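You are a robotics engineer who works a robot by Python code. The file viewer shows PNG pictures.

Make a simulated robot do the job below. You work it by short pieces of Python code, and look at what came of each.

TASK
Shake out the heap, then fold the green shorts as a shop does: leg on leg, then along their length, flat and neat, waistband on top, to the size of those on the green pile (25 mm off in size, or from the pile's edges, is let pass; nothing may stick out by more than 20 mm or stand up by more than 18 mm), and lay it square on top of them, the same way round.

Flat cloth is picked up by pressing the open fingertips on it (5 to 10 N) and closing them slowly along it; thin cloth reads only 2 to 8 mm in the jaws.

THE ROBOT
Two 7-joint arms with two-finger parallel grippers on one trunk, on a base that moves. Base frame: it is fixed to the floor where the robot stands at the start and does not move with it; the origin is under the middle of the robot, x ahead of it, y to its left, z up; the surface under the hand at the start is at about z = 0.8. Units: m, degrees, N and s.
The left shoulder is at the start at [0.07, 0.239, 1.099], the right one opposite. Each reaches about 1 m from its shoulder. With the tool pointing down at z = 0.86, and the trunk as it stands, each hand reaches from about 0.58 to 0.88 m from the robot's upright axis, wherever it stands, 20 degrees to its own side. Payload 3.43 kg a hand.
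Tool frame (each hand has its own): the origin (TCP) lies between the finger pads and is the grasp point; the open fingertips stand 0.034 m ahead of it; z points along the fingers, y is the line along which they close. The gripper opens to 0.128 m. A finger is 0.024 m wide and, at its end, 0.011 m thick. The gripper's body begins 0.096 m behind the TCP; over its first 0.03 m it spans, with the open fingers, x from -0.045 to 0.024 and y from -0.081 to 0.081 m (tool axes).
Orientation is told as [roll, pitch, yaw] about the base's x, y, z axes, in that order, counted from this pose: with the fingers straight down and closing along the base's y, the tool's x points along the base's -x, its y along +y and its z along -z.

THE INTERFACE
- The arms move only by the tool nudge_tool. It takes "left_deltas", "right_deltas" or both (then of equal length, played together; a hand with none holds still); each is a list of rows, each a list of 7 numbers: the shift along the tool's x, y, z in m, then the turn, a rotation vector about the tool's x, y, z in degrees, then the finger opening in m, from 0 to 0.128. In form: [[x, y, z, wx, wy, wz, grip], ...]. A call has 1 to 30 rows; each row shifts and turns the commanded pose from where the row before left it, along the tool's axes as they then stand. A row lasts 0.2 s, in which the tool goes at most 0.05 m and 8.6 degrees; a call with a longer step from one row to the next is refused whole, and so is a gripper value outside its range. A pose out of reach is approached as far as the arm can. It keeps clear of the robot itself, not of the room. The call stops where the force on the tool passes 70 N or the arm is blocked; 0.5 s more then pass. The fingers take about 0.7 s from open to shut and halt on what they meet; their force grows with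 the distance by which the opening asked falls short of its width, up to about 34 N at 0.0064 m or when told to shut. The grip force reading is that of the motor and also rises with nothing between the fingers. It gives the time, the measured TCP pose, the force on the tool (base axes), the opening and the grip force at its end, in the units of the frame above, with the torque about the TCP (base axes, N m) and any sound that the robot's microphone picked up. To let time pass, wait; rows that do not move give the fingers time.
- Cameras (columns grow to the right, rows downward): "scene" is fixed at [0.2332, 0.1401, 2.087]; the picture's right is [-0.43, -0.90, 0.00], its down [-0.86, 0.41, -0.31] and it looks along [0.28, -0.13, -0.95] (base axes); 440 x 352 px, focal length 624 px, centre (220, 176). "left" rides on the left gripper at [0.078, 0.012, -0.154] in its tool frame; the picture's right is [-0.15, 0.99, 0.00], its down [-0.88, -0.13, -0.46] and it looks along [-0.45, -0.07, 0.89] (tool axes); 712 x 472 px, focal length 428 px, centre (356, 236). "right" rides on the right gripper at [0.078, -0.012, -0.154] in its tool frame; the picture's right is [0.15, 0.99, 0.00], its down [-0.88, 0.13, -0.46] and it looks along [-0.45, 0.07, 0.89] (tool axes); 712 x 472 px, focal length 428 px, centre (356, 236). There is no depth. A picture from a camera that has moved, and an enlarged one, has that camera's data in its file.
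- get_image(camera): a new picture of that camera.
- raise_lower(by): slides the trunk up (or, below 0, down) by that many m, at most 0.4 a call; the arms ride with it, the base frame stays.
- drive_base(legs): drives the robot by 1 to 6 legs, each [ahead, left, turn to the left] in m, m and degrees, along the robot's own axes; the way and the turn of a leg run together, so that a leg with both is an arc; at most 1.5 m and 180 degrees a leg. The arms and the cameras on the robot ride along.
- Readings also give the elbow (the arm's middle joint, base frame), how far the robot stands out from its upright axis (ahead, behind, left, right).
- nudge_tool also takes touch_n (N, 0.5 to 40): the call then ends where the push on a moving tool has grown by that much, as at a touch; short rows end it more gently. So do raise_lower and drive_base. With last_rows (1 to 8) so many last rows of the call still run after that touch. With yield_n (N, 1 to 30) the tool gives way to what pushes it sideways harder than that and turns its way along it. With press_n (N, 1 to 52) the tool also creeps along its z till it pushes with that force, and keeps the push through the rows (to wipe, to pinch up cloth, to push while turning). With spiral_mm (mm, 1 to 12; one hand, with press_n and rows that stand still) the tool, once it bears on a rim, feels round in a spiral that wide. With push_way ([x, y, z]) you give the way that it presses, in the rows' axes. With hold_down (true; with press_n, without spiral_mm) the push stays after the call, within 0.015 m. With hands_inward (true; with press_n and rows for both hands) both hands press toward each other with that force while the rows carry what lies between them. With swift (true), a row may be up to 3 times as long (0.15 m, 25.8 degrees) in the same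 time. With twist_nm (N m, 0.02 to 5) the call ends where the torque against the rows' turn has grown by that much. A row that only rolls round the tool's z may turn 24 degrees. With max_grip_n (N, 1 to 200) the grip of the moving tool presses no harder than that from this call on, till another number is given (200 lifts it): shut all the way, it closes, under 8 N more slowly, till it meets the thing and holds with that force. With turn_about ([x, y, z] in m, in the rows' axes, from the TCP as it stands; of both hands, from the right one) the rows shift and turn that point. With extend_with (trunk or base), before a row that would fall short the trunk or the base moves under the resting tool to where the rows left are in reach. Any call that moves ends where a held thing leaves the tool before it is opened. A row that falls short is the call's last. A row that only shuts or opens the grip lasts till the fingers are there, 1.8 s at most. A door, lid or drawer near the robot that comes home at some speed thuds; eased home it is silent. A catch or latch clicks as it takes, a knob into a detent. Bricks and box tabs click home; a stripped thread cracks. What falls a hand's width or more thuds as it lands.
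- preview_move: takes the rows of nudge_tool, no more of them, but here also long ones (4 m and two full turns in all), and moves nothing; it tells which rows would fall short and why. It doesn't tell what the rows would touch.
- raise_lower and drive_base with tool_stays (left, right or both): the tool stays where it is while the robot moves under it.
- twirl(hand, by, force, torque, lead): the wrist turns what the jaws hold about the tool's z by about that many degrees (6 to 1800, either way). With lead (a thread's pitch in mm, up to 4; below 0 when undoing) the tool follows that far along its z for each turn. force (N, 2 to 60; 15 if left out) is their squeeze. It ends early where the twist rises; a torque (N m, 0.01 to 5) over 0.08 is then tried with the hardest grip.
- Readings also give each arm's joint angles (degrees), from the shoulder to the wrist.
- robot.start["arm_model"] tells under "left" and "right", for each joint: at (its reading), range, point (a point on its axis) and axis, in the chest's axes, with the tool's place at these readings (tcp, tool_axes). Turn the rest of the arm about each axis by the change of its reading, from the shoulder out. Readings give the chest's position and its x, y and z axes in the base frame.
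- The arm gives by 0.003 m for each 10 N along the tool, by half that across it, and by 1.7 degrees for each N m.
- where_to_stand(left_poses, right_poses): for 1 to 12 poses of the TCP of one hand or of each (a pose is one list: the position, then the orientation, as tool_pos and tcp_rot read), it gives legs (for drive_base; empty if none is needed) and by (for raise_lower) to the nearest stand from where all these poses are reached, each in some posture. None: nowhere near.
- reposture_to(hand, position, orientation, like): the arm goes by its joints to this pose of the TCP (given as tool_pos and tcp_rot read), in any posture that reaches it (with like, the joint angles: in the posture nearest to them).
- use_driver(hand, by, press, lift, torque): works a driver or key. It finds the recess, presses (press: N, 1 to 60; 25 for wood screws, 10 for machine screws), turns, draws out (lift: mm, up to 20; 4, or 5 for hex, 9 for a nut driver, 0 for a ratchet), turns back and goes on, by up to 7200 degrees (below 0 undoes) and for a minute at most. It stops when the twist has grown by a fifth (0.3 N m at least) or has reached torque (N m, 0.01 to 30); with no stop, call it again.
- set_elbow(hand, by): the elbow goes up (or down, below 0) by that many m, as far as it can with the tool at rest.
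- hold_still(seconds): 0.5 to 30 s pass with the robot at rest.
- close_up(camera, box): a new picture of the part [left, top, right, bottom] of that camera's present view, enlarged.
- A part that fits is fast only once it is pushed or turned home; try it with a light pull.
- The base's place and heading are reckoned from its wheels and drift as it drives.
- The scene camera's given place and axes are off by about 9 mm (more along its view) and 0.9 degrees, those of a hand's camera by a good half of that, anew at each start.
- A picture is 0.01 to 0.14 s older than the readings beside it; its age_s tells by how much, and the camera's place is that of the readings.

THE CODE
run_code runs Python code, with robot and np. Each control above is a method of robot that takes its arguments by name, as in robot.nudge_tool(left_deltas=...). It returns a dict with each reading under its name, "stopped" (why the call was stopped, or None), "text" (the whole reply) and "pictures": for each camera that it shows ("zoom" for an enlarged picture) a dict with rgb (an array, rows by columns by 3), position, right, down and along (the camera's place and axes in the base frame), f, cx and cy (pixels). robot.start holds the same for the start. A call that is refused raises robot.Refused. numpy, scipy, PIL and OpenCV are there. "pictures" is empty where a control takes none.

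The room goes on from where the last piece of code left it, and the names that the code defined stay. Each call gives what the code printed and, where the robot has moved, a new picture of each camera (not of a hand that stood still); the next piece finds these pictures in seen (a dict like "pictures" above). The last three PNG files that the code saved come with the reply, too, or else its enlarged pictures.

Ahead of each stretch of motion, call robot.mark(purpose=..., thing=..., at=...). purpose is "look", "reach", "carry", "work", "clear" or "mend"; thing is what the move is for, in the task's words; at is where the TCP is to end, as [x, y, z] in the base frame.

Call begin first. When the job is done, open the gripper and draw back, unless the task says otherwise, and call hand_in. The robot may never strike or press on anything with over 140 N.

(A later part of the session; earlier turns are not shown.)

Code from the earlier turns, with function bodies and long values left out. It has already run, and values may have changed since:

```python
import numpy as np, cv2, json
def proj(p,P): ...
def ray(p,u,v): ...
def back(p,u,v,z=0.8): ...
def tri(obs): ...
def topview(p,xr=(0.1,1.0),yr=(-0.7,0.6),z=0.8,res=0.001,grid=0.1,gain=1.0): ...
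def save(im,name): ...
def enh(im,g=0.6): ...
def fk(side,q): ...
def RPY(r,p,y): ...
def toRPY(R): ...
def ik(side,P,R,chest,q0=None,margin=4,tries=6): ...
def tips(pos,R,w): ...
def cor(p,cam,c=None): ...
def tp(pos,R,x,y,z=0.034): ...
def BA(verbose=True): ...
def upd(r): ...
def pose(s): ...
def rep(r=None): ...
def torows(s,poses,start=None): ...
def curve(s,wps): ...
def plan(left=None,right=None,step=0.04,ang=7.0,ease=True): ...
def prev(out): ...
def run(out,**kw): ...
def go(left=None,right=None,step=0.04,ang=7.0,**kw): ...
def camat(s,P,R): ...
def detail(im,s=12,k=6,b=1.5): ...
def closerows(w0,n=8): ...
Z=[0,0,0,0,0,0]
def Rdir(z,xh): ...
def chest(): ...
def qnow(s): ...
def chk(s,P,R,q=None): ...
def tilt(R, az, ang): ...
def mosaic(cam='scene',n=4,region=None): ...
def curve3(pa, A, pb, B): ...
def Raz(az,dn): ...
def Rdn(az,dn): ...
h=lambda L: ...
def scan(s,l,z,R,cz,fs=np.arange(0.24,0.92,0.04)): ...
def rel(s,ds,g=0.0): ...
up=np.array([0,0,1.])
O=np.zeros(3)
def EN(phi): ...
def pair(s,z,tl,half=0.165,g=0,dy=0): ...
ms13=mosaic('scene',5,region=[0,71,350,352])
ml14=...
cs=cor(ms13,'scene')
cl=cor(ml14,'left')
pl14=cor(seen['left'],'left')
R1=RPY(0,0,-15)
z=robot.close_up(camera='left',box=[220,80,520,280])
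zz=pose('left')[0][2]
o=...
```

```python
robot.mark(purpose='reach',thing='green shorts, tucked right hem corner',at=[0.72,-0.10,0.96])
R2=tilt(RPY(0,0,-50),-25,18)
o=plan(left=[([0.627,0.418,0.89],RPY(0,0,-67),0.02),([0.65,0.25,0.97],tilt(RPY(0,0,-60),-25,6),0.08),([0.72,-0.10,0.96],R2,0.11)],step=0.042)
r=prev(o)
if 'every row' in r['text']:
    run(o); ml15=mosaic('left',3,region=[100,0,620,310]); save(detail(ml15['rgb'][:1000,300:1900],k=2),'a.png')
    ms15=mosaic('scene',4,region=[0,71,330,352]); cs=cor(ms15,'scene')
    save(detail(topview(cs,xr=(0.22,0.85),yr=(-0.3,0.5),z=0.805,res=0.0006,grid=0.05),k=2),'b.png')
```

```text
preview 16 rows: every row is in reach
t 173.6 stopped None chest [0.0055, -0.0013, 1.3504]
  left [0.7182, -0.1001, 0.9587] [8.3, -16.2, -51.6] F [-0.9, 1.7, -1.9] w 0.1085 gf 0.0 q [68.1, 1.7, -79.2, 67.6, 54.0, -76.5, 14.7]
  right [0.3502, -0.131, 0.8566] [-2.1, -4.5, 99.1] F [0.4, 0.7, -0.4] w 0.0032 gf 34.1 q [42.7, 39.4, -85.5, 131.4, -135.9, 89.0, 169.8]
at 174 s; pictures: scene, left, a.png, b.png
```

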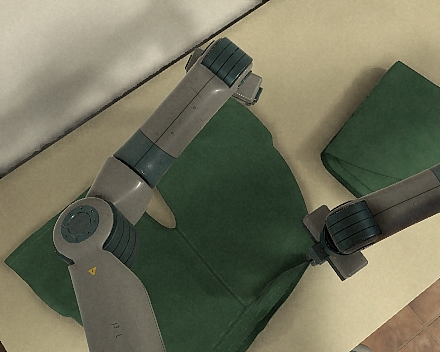

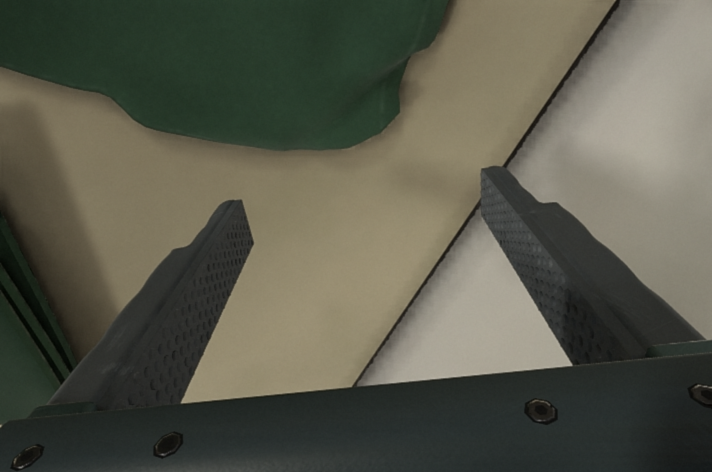

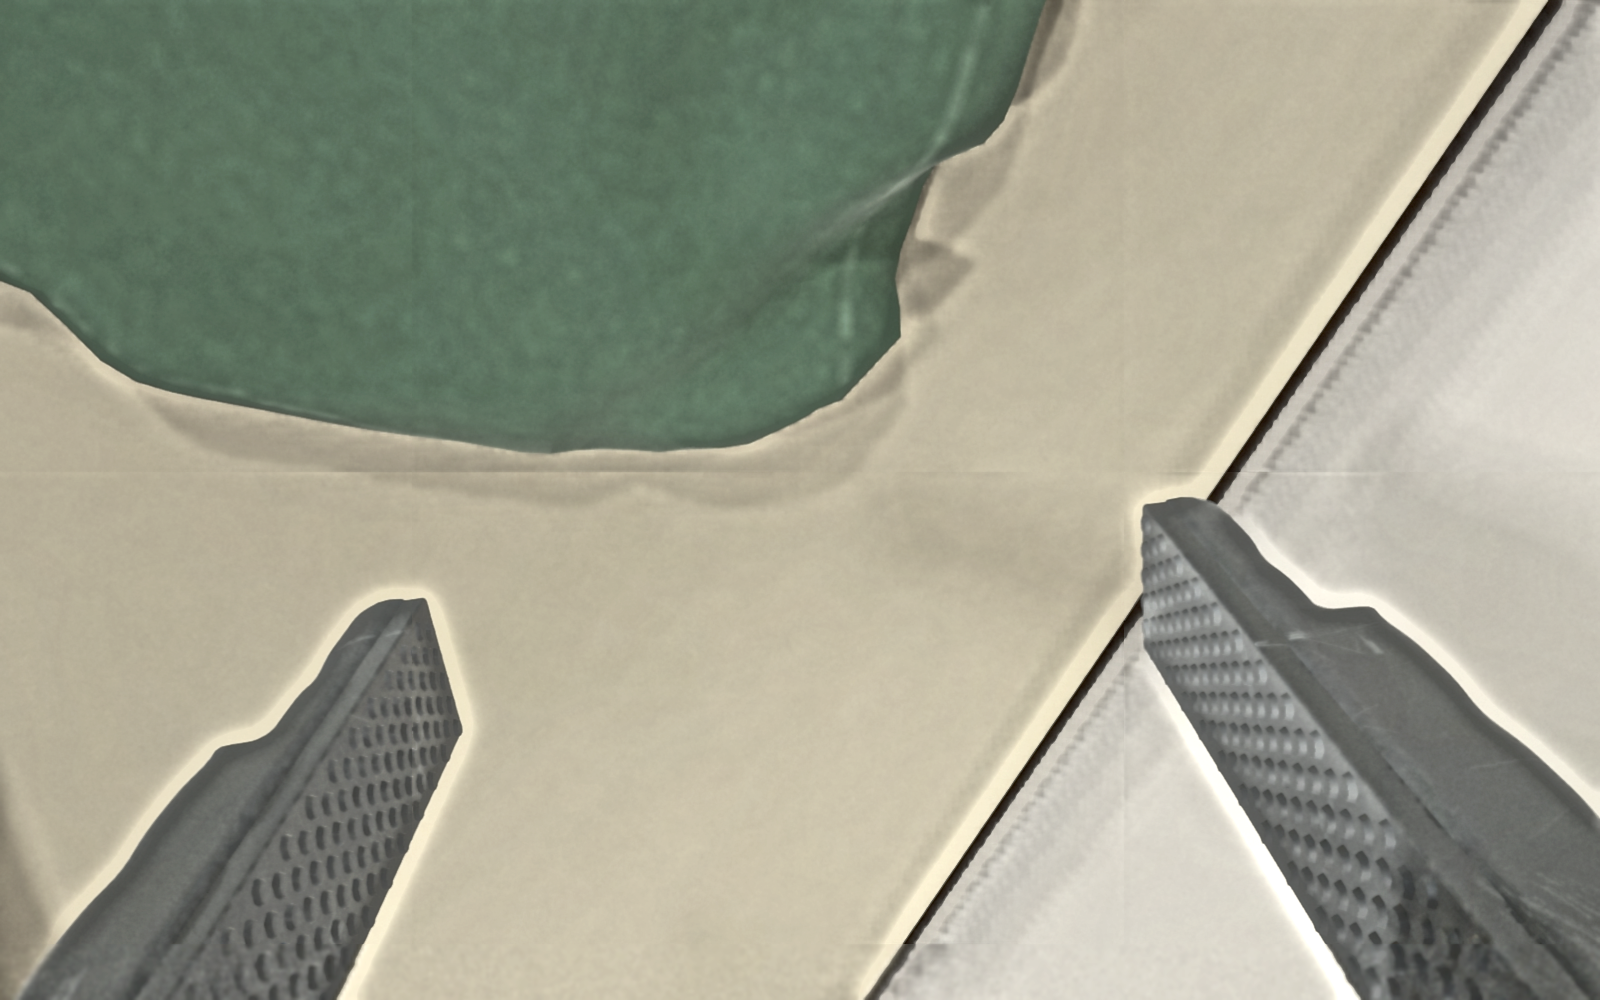

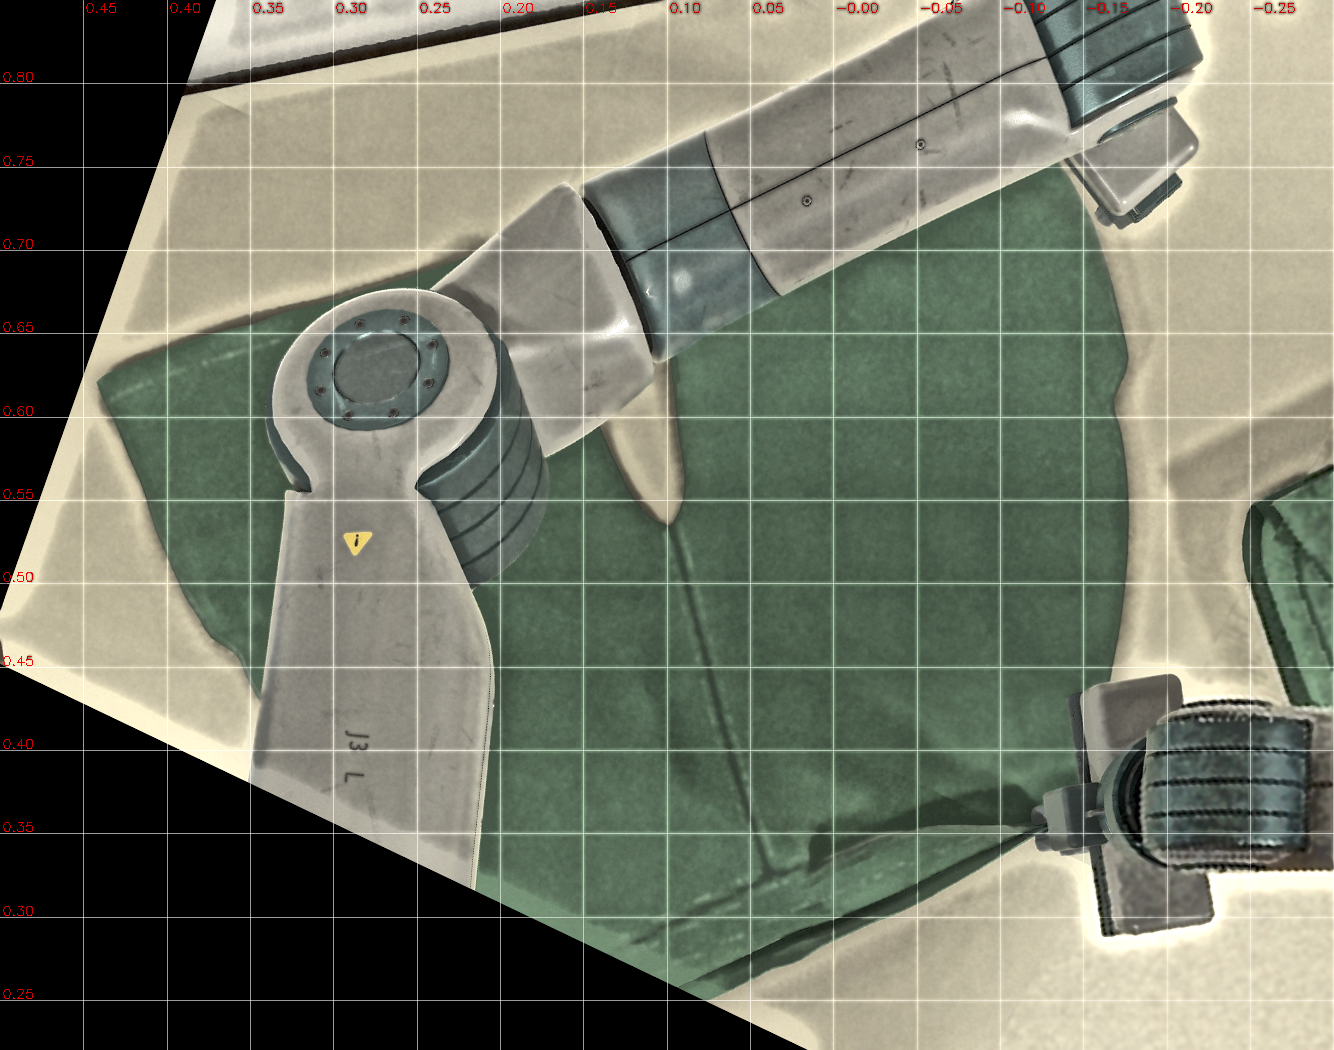

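```python
K=np.array([0.534,0.0995,0]); e,n=EN(15.06)
def st_(P): d=np.array([P[0],P[1],0])-K; return np.round([d@e,d@n],3)
def ST_(s,t,z): return K+s*e+t*n+z*up
cw=cor(camat('left',[0.2657,0.1924,0.8557],RPY(-1.9,3.6,83.9)),'left')
for q,z in[((463,220),0.82),((408,228),0.81),((340,320),0.805),((262,393),0.805)]:
    P=back(cw,*q,z=z); print('WL',np.round(P,3),st_(P))
print('HL',st_([0.622,0.441]),'inner L',st_([0.702,0.19]),'inner R',st_([0.728,0.115]))
cl=cor(ml15,'left')
for q in[(900,337),(843,398),(750,443),(650,451),(550,452),(140,383),(0,282),(1045,0)]:
    P=back(cl,q[0]+300,q[1],z=0.808); print(q,np.round(P[:2],3),st_(P))
print(tri([(cl,1200,337),(cor(ms13,'scene'),1034,479)]),tri([(cl,440,383),(cor(ms13,'scene'),1360,680)]))
p,R=pose('right'); print('right tips',p+0.034*R[:,2],st_(p+0.034*R[:,2]))
for cz in(1.35,1.27):
  for tl in(10,15,20,25):
    R=tilt(RPY(0,0,20),20,tl); P=np.array([0.745,-0.125,0.803])-0.034*R[:,2]
    print(cz,tl,np.round(ik('left',P,R,np.array([0.005,0,cz]),q0=qnow('left'),tries=2)[1]),round(ik('left',P,R,np.array([0.005,0,cz]),q0=qnow('left'),tries=2)[0],2))
  print(ik('right',*pose('right'),np.array([0.005,0,cz]),q0=qnow('right'),tries=2,margin=2))
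  print(ik('right',np.array([0.265,0.19,0.86]),RPY(0,0,-78),np.array([0.005,0,cz]),q0=[60,0,-100,120,-110,60,0],tries=2))
```

```text
WL [0.222 0.208 0.82 ] [-0.273  0.186]
WL [0.248 0.21  0.81 ] [-0.247  0.181]
WL [0.297 0.259 0.805] [-0.187  0.216]
WL [0.36  0.302 0.805] [-0.116  0.241]
HL [0.174 0.307] inner L [0.186 0.044] inner R [ 0.191 -0.035]
(900, 337) [ 0.777 -0.09 ] [ 0.185 -0.246]
(843, 398) [ 0.774 -0.109] [ 0.177 -0.264]
(750, 443) [ 0.76 -0.13] [ 0.158 -0.28 ]
(650, 451) [ 0.739 -0.143] [ 0.135 -0.288]
(550, 452) [ 0.718 -0.154] [ 0.112 -0.293]
(140, 383) [ 0.633 -0.178] [ 0.023 -0.294]
(0, 282) [ 0.603 -0.168] [-0.003 -0.277]
(1045, 0) [ 0.76  -0.018] [ 0.188 -0.172]
(array([ 0.77096913, -0.08655243,  0.81982504]), [array([ 2.1, -0.4]), array([1. , 0.4])]) (array([ 0.63122341, -0.17734088,  0.80633212]), [array([-4.7, -9.9]), array([ 1.4, -4.8])])
right tips [ 0.35100858 -0.12817069  0.82272757] [-0.236 -0.172]
1.35 10 [ 65. -19. -90.  22.  64. -65.  67.] 2.09
1.35 15 [ 64. -19. -90.  24.  57. -65.  72.] 1.33
1.35 20 [ 63. -19. -90.  27.  49. -65.  77.] 0.72
1.35 25 [ 62. -19. -90.  30.  42. -66.  82.] 0.27
(np.float64(4.724668185878783e-08), array([  42.65682389,   39.62064052,  -85.42213729,  130.68906584,
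       -135.39726987,   88.35825413,  169.21359264]))
(np.float64(5.744139459375567e-06), array([  62.06490909,  -14.43854839, -111.46723884,  102.30127774,
       -119.28193457,   83.33622531,   21.5969498 ]))
1.27 10 [ 72. -19. -90.  25.  68. -73.  68.] 0.22
1.27 15 [ 69. -17. -83.  33.  54. -76.  74.] 0.0
1.27 20 [ 66. -15. -80.  41.  43. -78.  78.] 0.0
1.27 25 [ 65. -14. -81.  45.  37. -79.  83.] 0.0
(np.float64(1.4948721109634603e-06), array([  41.23889124,   37.86046805,  -71.73476399,  139.13333566,
       -127.25347782,  102.47243775,  170.        ]))
(np.float64(1.1055726173542837e-05), array([  68.16430428,  -15.15662389, -104.51921393,  109.11364379,
       -112.43365525,   89.04790144,   25.12354174]))
at 174 s; pictures: none, as the robot has not moved
```

```python
Rp=tilt(RPY(0,0,20),20,14); T=ST_(0.15,-0.2655,0.803)
tcp=lambda T,R: np.array(T)-0.034*R[:,2]
robot.mark(purpose='reach',thing='green shorts, right hem corner',at=list(np.round(tcp(T,Rp),3)))
r=upd(robot.raise_lower(by=-0.08,tool_stays='right')); rep()
o=plan(left=[(tcp(T+0.045*up,Rp),Rp,0.056)],ang=8)
r=prev(o)
if 'every row' in r['text']:
    run(o)
    o=plan(left=[(tcp(T-0.006*up,Rp),Rp,0.056)],step=0.005); r=prev(o)
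    if 'every row' in r['text']: run(o,touch_n=4)
z=robot.close_up(camera='left',box=[180,60,560,310]); save(enh(z['pictures']['zoom']['rgb'],0.5),'a.png')
```

```text
t 175.6 stopped None chest [0.0051, -0.0013, 1.2712]
  left [0.718, -0.0998, 0.8795] [8.3, -16.2, -51.5] F [-0.4, 1.0, -1.5] w 0.1085 gf 0.0 q [68.6, 1.8, -80.2, 67.6, 54.7, -75.9, 15.1]
  right [0.3503, -0.1307, 0.857] [-2.1, -4.5, 99.1] F [1.0, -0.3, 0.1] w 0.0032 gf 33.9 q [45.1, 38.3, -76.3, 139.8, -126.9, 100.2, 173.0]
preview 10 rows: every row is in reach
t 178.3 stopped None chest [0.0052, -0.002, 1.2709]
  left [0.7398, -0.1218, 0.8802] [0.0, -14.0, 19.9] F [-1.1, 0.1, -0.2] w 0.0555 gf 0.1 q [68.4, -13.3, -71.0, 42.8, 44.9, -85.5, 73.0]
  right [0.3505, -0.1311, 0.8568] [-2.1, -4.5, 99.1] F [0.9, 0.0, -0.1] w 0.0032 gf 34.0 q [45.1, 38.3, -76.3, 139.8, -126.8, 100.2, 173.0]
preview 11 rows: every row is in reach
t 181.0 stopped stopped in row 11 (left hand): the force on the tool changed by as much as was asked; the commanded pose now lies on the row's line, as far along as the tool got chest [0.0048, -0.0019, 1.2708]
  left [0.7405, -0.1205, 0.84] [0.2, -14.0, 19.8] F [-0.8, -0.5, 1.4] w 0.0555 gf 0.1 q [66.1, -15.3, -71.3, 36.6, 43.2, -80.6, 70.8]
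  right [0.3504, -0.1311, 0.8567] [-2.1, -4.5, 99.1] F [0.1, -0.3, 0.6] w 0.0032 gf 34.0 q [45.1, 38.3, -76.3, 139.7, -126.8, 100.2, 172.9]
at 181 s; pictures: scene, left, a.png
```

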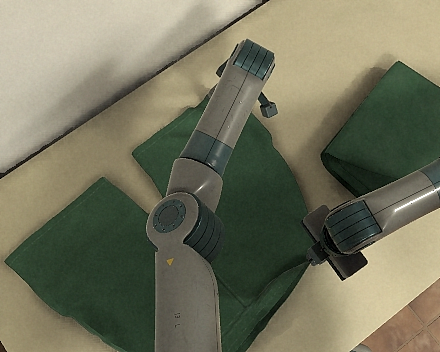

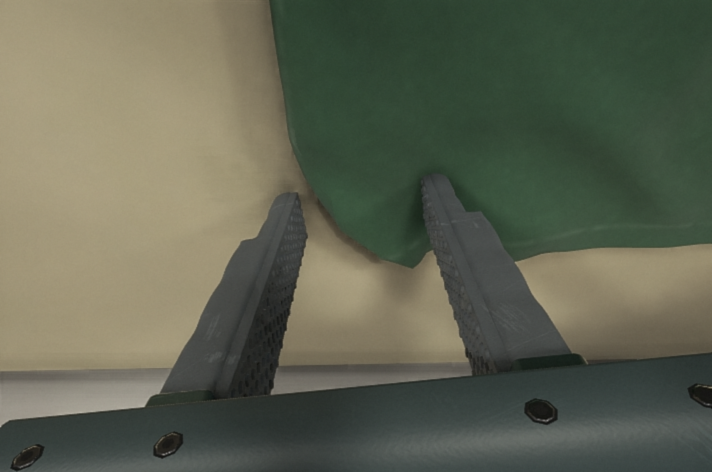

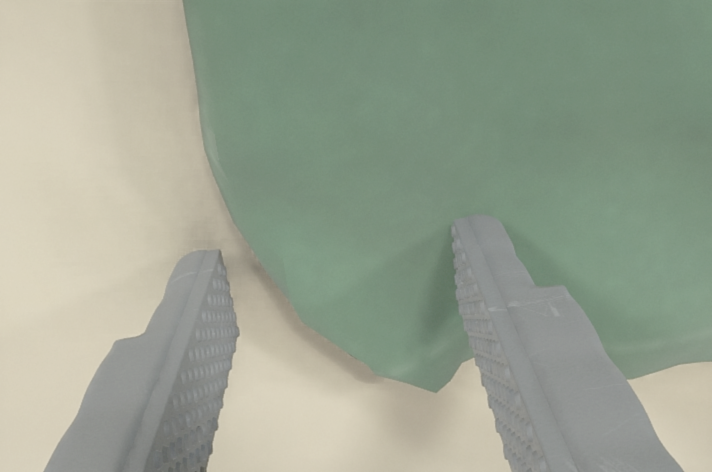

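```python
r=run({'left':[Z+[0.056],Z+[0.056],[0,0.004,0,0,0,0,0.04],[0,0.004,0,0,0,0,0.028],Z+[0.014],Z+[0.0],Z+[0.0],Z+[0.0],Z+[0.0]]},press_n=6)
z=robot.close_up(camera='left',box=[200,80,520,292]); save(enh(z['pictures']['zoom']['rgb'],0.5),'a.png')
```

```text
t 188.1 stopped None chest [0.0042, -0.0017, 1.2709]
  left [0.7388, -0.1126, 0.8398] [-0.3, -13.7, 20.1] F [-1.1, -0.2, 6.5] w 0.0053 gf 8.4 q [65.4, -13.3, -70.8, 39.9, 43.0, -81.5, 71.6]
  right [0.3501, -0.1311, 0.8569] [-2.2, -4.5, 99.1] F [0.0, 0.1, -0.1] w 0.0032 gf 34.3 q [45.1, 38.3, -76.3, 139.7, -126.8, 100.2, 172.9]
at 188 s; pictures: scene, left, a.png
```

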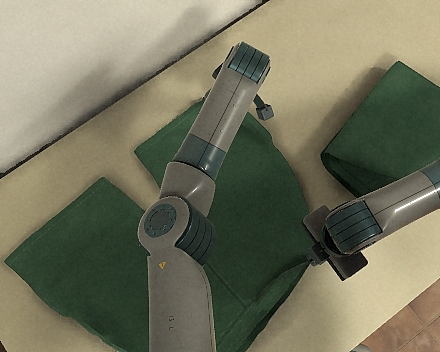

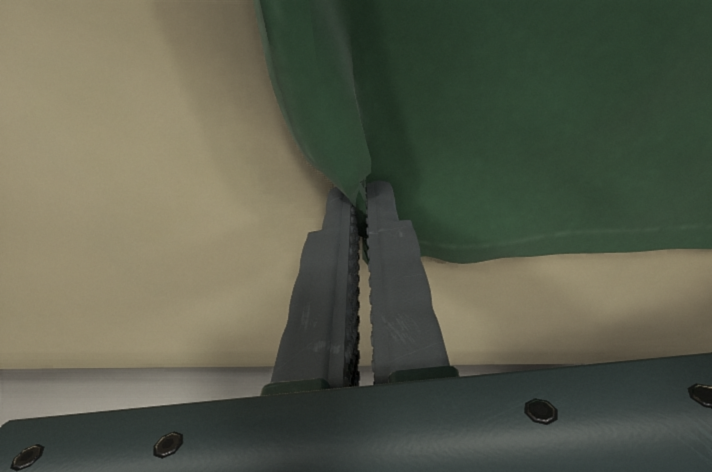

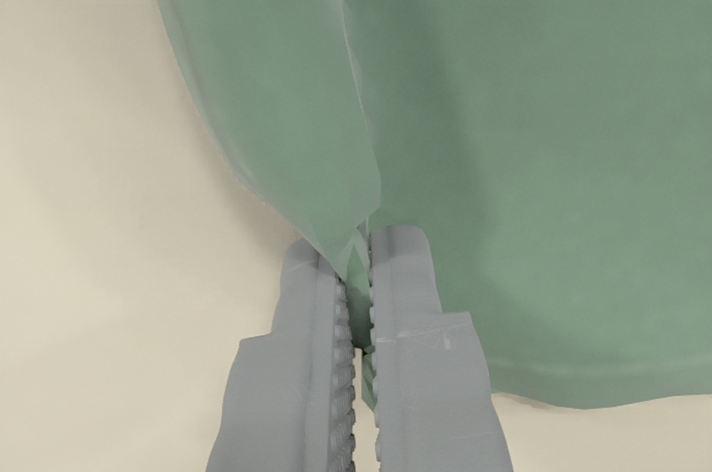

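```python
r=run({'left':[Z+[0.0]]*3})
def foldpath(k,thetas,tL0,tR0):
    WL_=[];WR_=[]
    for th in thetas:
        a=np.radians(th); f=th/180
        # hem hand
        t=(tL0+0.238)/2+(tL0-0.238)/2*np.cos(a); t=-abs(tL0)*np.cos(a) if th<=90 else -0.238*np.cos(a)
        zz=0.806+0.02*f+0.185*np.sin(a)**0.9 if th<180 else 0.826
        R=tilt(RPY(0,0,20-5*f),20-5*f,14+6*np.sin(a)-6*f); R=tilt(R,-75,30*max(0,(f-0.35)/0.65))
        WL_.append((tcp(ST_(0.148-0.004*np.sin(a),t,zz),R),R,0))
        t=-0.172*np.cos(a) if th<=90 else -0.162*np.cos(a)
        zz=0.823+0.006*f+0.115*np.sin(a)**0.9 if th<180 else 0.829
        R=RPY(0,0,99+186*f)
        R=tilt(R,15,4+k*np.sin(a))
        WR_.append((tcp(ST_(-0.234,t,zz),R),R,0))
    return WL_,WR_
p,R=pose('left'); tL0=st_(p+0.034*R[:,2])[1]; print(st_(p+0.034*R[:,2]))
A,B=foldpath(0,[20,45,70,90,110,135,160,180],tL0,0)
o=plan(left=A,right=B,step=0.032,ang=8); r=prev(o)
```

```text
t 188.8 stopped None chest [0.0042, -0.0017, 1.2709]
  left [0.7388, -0.1126, 0.8398] [-0.3, -13.7, 20.1] F [-1.3, -0.4, 6.2] w 0.0053 gf 8.9 q [65.4, -13.3, -70.8, 39.9, 43.0, -81.5, 71.6]
  right [0.3502, -0.1311, 0.8569] [-2.2, -4.5, 99.1] F [-0.1, 0.1, 0.1] w 0.0032 gf 34.1 q [45.1, 38.3, -76.3, 139.7, -126.8, 100.2, 172.9]
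[ 0.151 -0.257]
preview 24 rows: every row is in reach
at 189 s; pictures: scene
```

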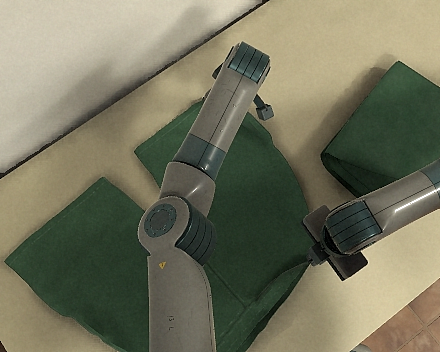

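```python
robot.mark(purpose='work',thing='green shorts, fold leg on leg',at=list(np.round(A[-1][0],3)))
r=run({'left':rel('left',[0.002*up,0.002*up,O,O,O])})
print(r['text'][-400:])
z=robot.close_up(camera='left',box=[260,130,460,262]); save(enh(z['pictures']['zoom']['rgb'],0.5),'a.png')
```

```text
t 189.9 stopped None chest [0.005, -0.0019, 1.2709]
  left [0.7388, -0.1122, 0.8412] [-0.3, -13.6, 20.1] F [-1.2, -0.3, 0.0] w 0.0045 gf 5.2 q [65.4, -13.1, -70.7, 40.6, 42.9, -82.0, 71.8]
  right [0.3504, -0.1312, 0.8569] [-2.1, -4.5, 99.1] F [-0.1, -0.1, 0.1] w 0.0032 gf 33.9 q [45.1, 38.3, -76.3, 139.8, -126.8, 100.2, 173.0]
ngles: [45.1, 38.3, -76.3, 139.8, -126.8, 100.2, 173.0]
right_elbow: [0.328, -0.48, 1.026]
left joints allow a turn about the tool's z of: [250.0, -110.0]
trunk travel left (down, up): [-0.751, 0.189]
robot x, y, heading: [-0.0009, 0.0006, -0.0]
stands out: [0.76, 0.3, 0.31, 0.56]
chest position: [0.005, -0.0019, 1.2709]
chest axes: [[1.0, 0.0, -0.0039], [0.0, 1.0, 0.0015], [0.0039, -0.0015, 1.0]]
at 190 s; pictures: scene, a.png
```

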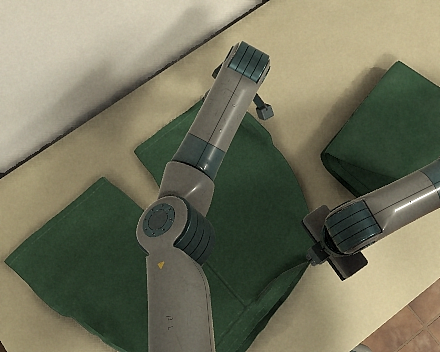

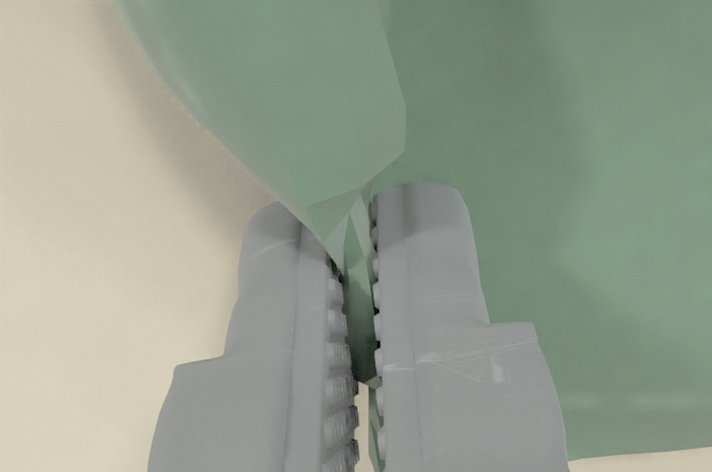

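```python
r=run({'left':[Z+[0.0]]*3},max_grip_n=200)
if r['left_gripper_force']<20:
    r=run({'left':[Z+[0.004],Z+[0.0],Z+[0.0],Z+[0.0]]})
z=robot.close_up(camera='left',box=[260,130,460,262]); save(enh(z['pictures']['zoom']['rgb'],0.5),'a.png')
```

```text
t 190.6 stopped None chest [0.005, -0.0019, 1.2709]
  left [0.7388, -0.1121, 0.8412] [-0.3, -13.6, 20.1] F [-1.5, -0.6, 0.0] w 0.0045 gf 5.2 q [65.4, -13.0, -70.7, 40.6, 42.9, -82.0, 71.8]
  right [0.3504, -0.1311, 0.8568] [-2.1, -4.5, 99.1] F [-0.3, 0.0, 0.1] w 0.0032 gf 33.8 q [45.1, 38.3, -76.3, 139.8, -126.8, 100.2, 173.0]
t 196.4 stopped None chest [0.005, -0.0019, 1.2709]
  left [0.7388, -0.1121, 0.8412] [-0.3, -13.6, 20.1] F [-1.1, -0.5, 0.0] w 0.0045 gf 5.4 q [65.4, -13.1, -70.7, 40.6, 42.9, -82.0, 71.8]
  right [0.3504, -0.1311, 0.8567] [-2.1, -4.5, 99.1] F [-0.1, 0.1, 0.1] w 0.0032 gf 34.0 q [45.1, 38.3, -76.3, 139.7, -126.8, 100.2, 173.0]
at 196 s; pictures: scene, a.png
```

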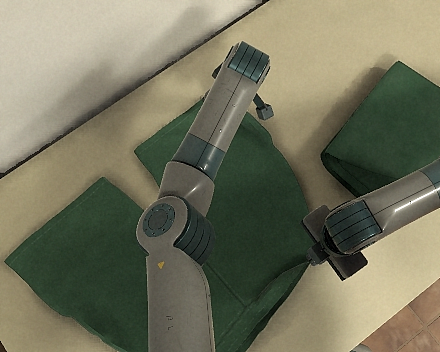

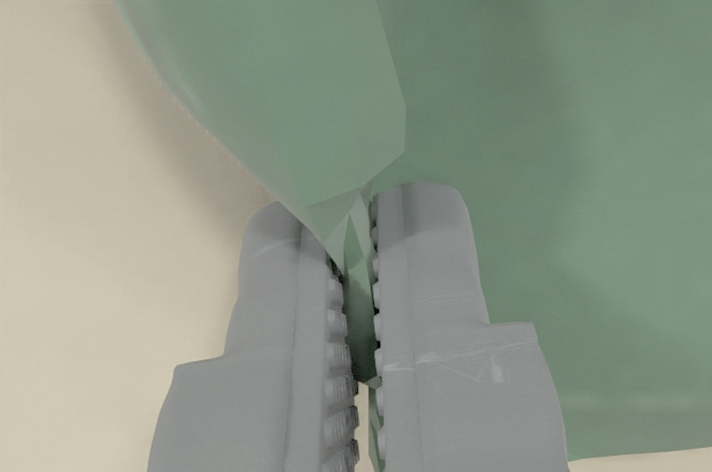

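```python
A,B=foldpath(0,[8,20],tL0,0)
o=plan(left=A,right=B,step=0.018,ang=6); r=prev(o)
if 'every row' in r['text']: run(o)
z=robot.close_up(camera='left',box=[200,80,520,292]); save(enh(z['pictures']['zoom']['rgb'],0.5),'a.png')
```

```text
preview 5 rows: every row is in reach
t 198.7 stopped None chest [0.0054, -0.0015, 1.2709]
  left [0.7287, -0.0985, 0.9108] [0.2, -15.7, 19.6] F [-2.0, -0.7, -1.3] w 0.0045 gf 5.2 q [67.6, -7.6, -69.0, 56.6, 42.7, -92.7, 76.7]
  right [0.3479, -0.1167, 0.901] [-4.0, 0.9, 119.6] F [0.8, -0.5, -0.2] w 0.0032 gf 34.2 q [52.7, 32.4, -78.9, 143.7, -121.9, 108.1, 162.5]
at 199 s; pictures: scene, right, left, a.png
```

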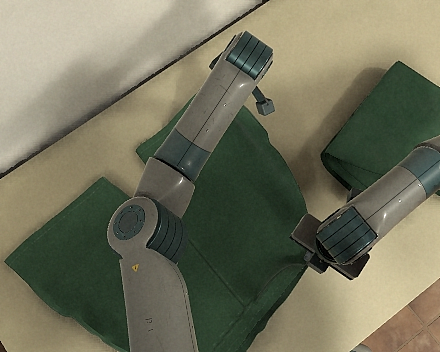

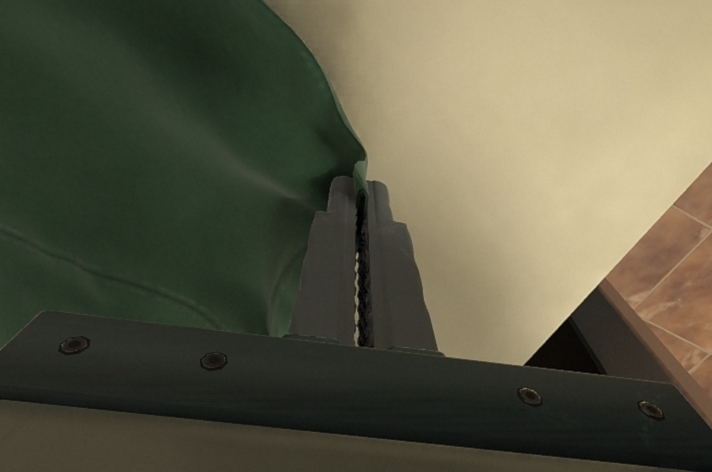

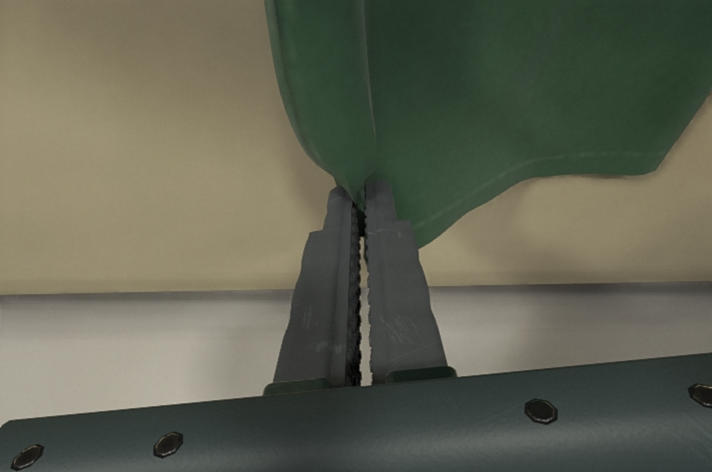

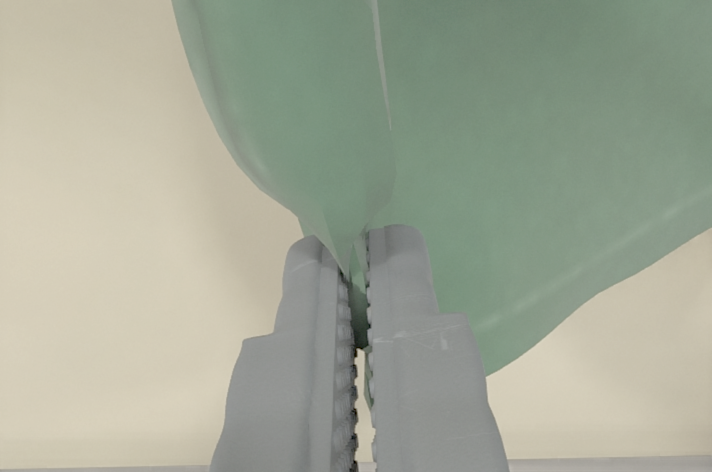

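```python
A,B=foldpath(0,[45,70,90,110,135,160],tL0,0)
o=plan(left=A,right=B,step=0.028,ang=7.5); r=prev(o)
if 'every row' in r['text']: run(o)
```

```text
preview 21 rows: every row is in reach
t 204.3 stopped None chest [0.0044, 0.0032, 1.2714]
  left [0.6089, 0.3653, 0.9233] [-25.4, -9.5, 20.2] F [-0.2, 3.0, -2.6] w 0.0043 gf 5.1 q [45.0, 62.5, -50.3, 103.9, 78.9, -66.9, 50.6]
  right [0.2656, 0.1851, 0.9055] [3.7, 1.4, -95.5] F [0.2, 0.4, 0.3] w 0.0032 gf 34.2 q [78.7, -17.5, -105.2, 115.2, -108.5, 86.2, 50.8]
at 204 s; pictures: scene, right, left
```

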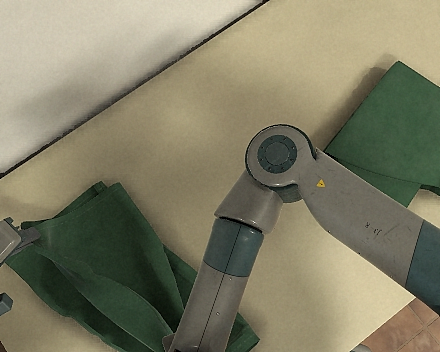

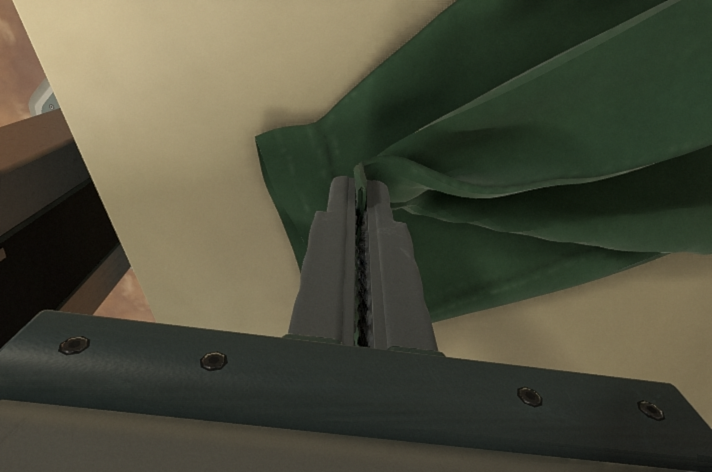

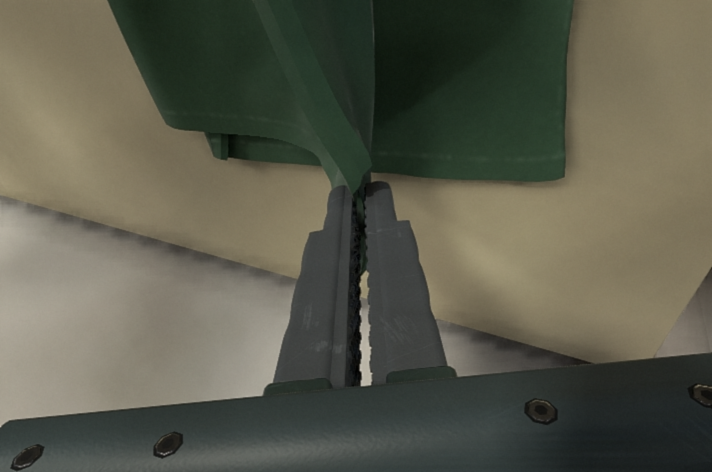

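```python
ms16=mosaic('scene',5,region=[0,141,264,352]); cs=cor(ms16,'scene')
save(detail(topview(cs,xr=(0.22,0.80),yr=(-0.05,0.5),z=0.808,res=0.0005,grid=0.05),k=2),'a.png')
ml16=mosaic('left',3,region=[0,0,712,310]); save(detail(ml16['rgb'][:900,250:1800],k=2),'b.png')
mr16=mosaic('right',3,region=[240,0,712,310]); save(detail(mr16['rgb'][:1000,700:],k=2),'c.png')
```

```text
at 204 s; pictures: a.png, b.png, c.png
```

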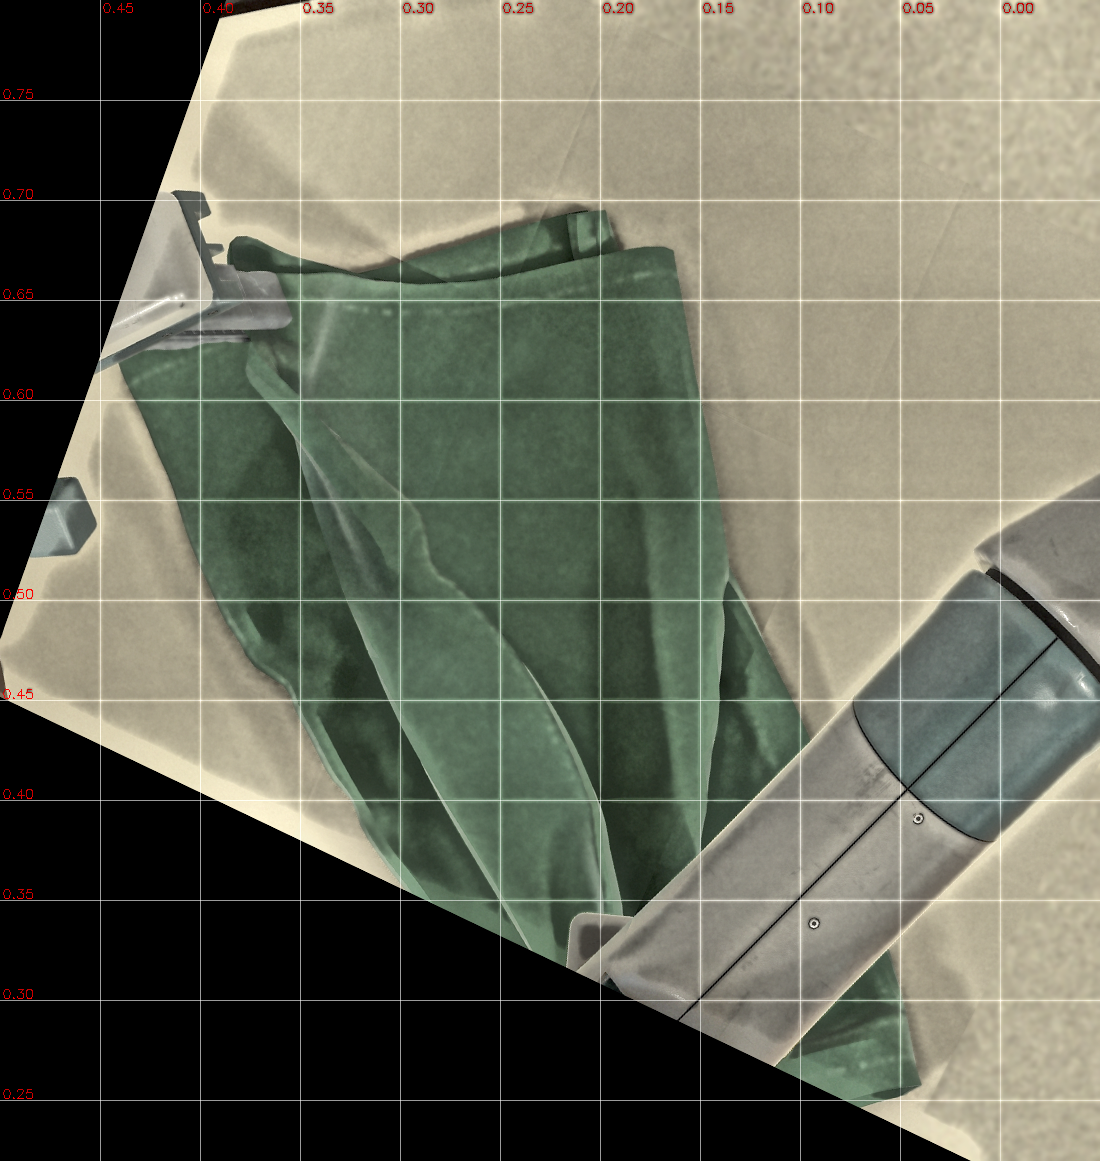

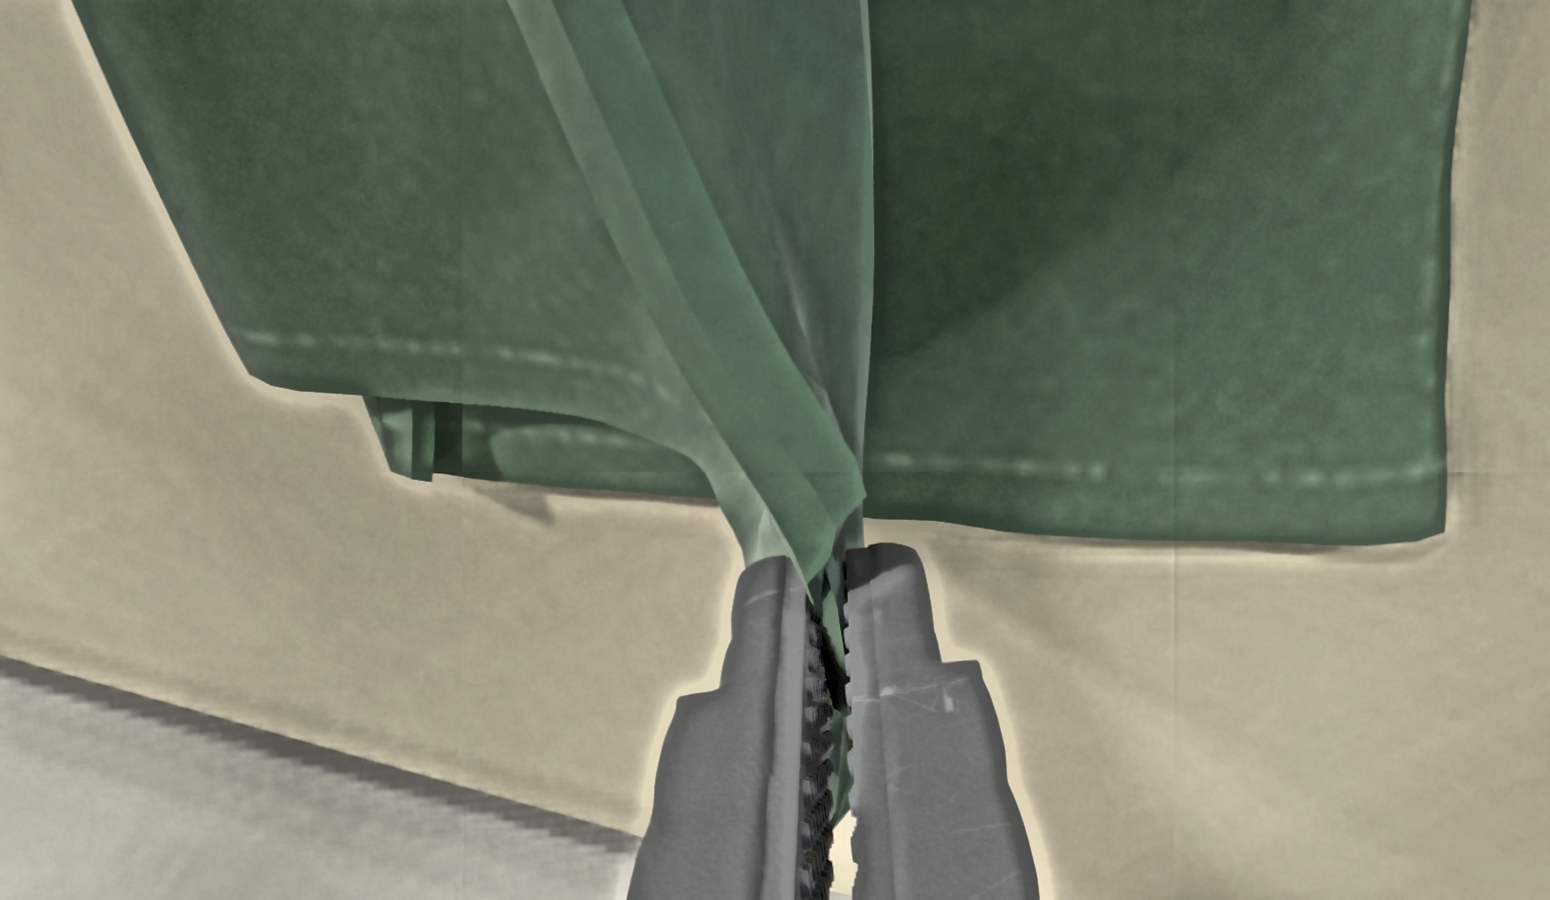

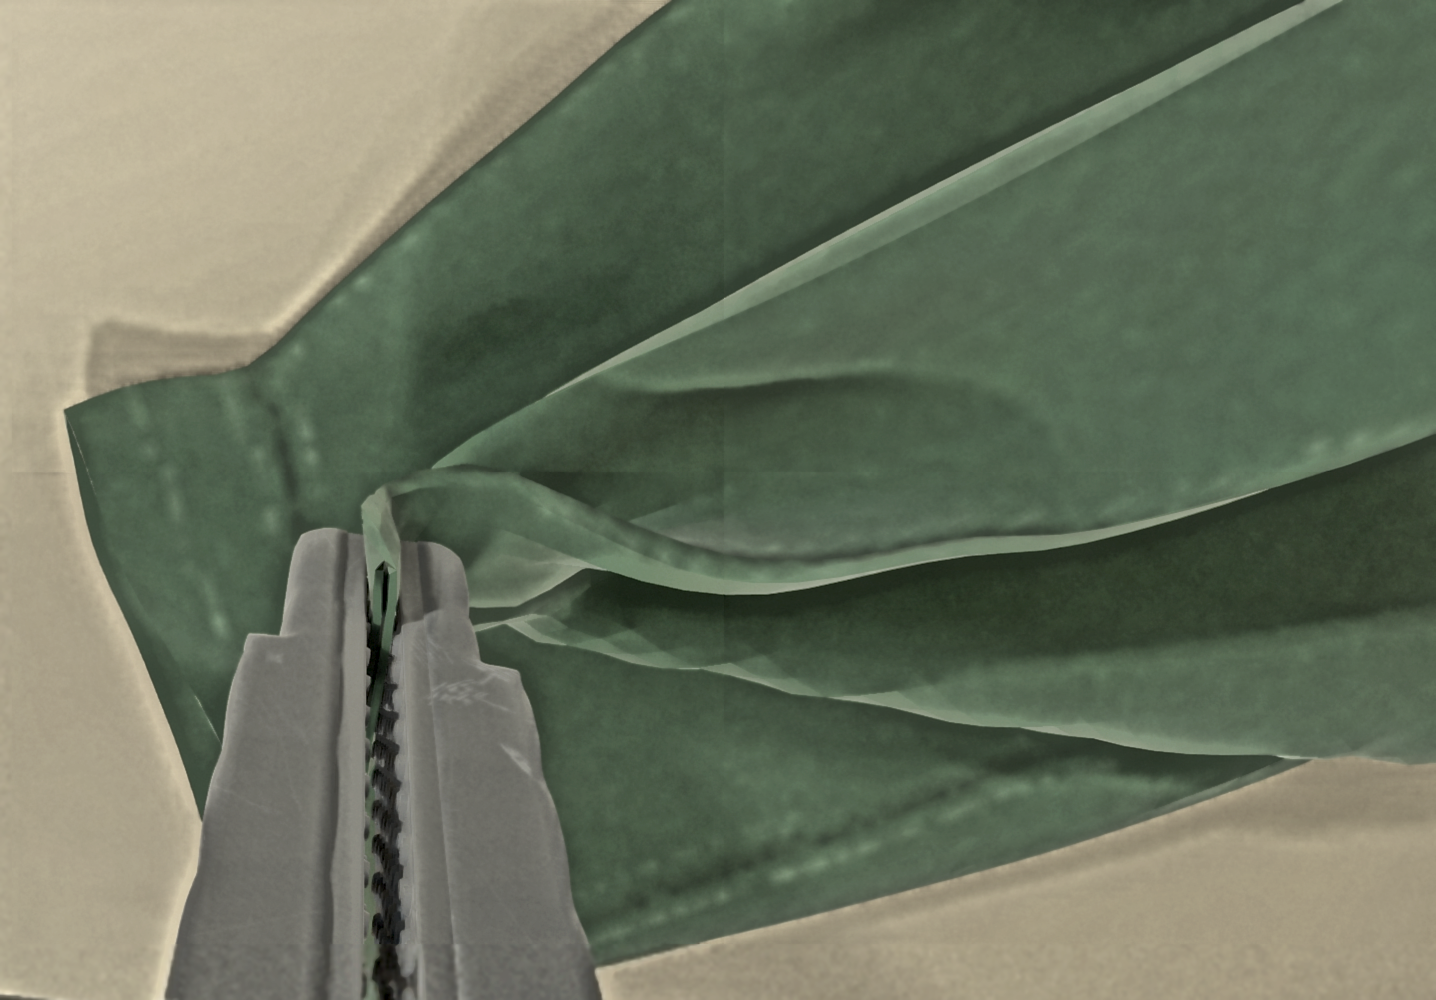

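```python
RLf=tilt(tilt(RPY(0,0,15),15,8),-75,35); RRf=tilt(RPY(0,0,-78),15,10)
A=[(tcp(ST_(0.155,0.228,0.86),RLf),RLf,0),(tcp(ST_(0.156,0.248,0.826),RLf),RLf,0)]
B=[(tcp(ST_(-0.226,0.150,0.847),RRf),tilt(RPY(0,0,-86),15,7),0),(tcp(ST_(-0.222,0.156,0.825),RRf),RRf,0)]
o=plan(left=A,right=B,step=0.014,ang=5); r=prev(o)
if 'every row' in r['text']: run(o)
ms17=mosaic('scene',5,region=[0,141,264,352]); cs=cor(ms17,'scene')
save(detail(topview(cs,xr=(0.22,0.80),yr=(-0.05,0.5),z=0.808,res=0.0005,grid=0.05),k=2),'a.png')
```

```text
preview 6 rows: every row is in reach
t 206.1 stopped None chest [0.0041, 0.0034, 1.2717]
  left [0.6104, 0.3976, 0.853] [-35.5, -6.6, 19.4] F [0.7, 4.0, -3.0] w 0.0043 gf 5.1 q [35.6, 61.6, -47.0, 90.1, 94.1, -57.0, 28.1]
  right [0.2729, 0.1909, 0.8589] [10.1, 0.3, -78.0] F [-0.2, -0.6, 1.3] w 0.0032 gf 34.0 q [75.3, -19.2, -112.0, 113.3, -118.5, 86.1, 35.9]
at 206 s; pictures: scene, right, left, a.png
```

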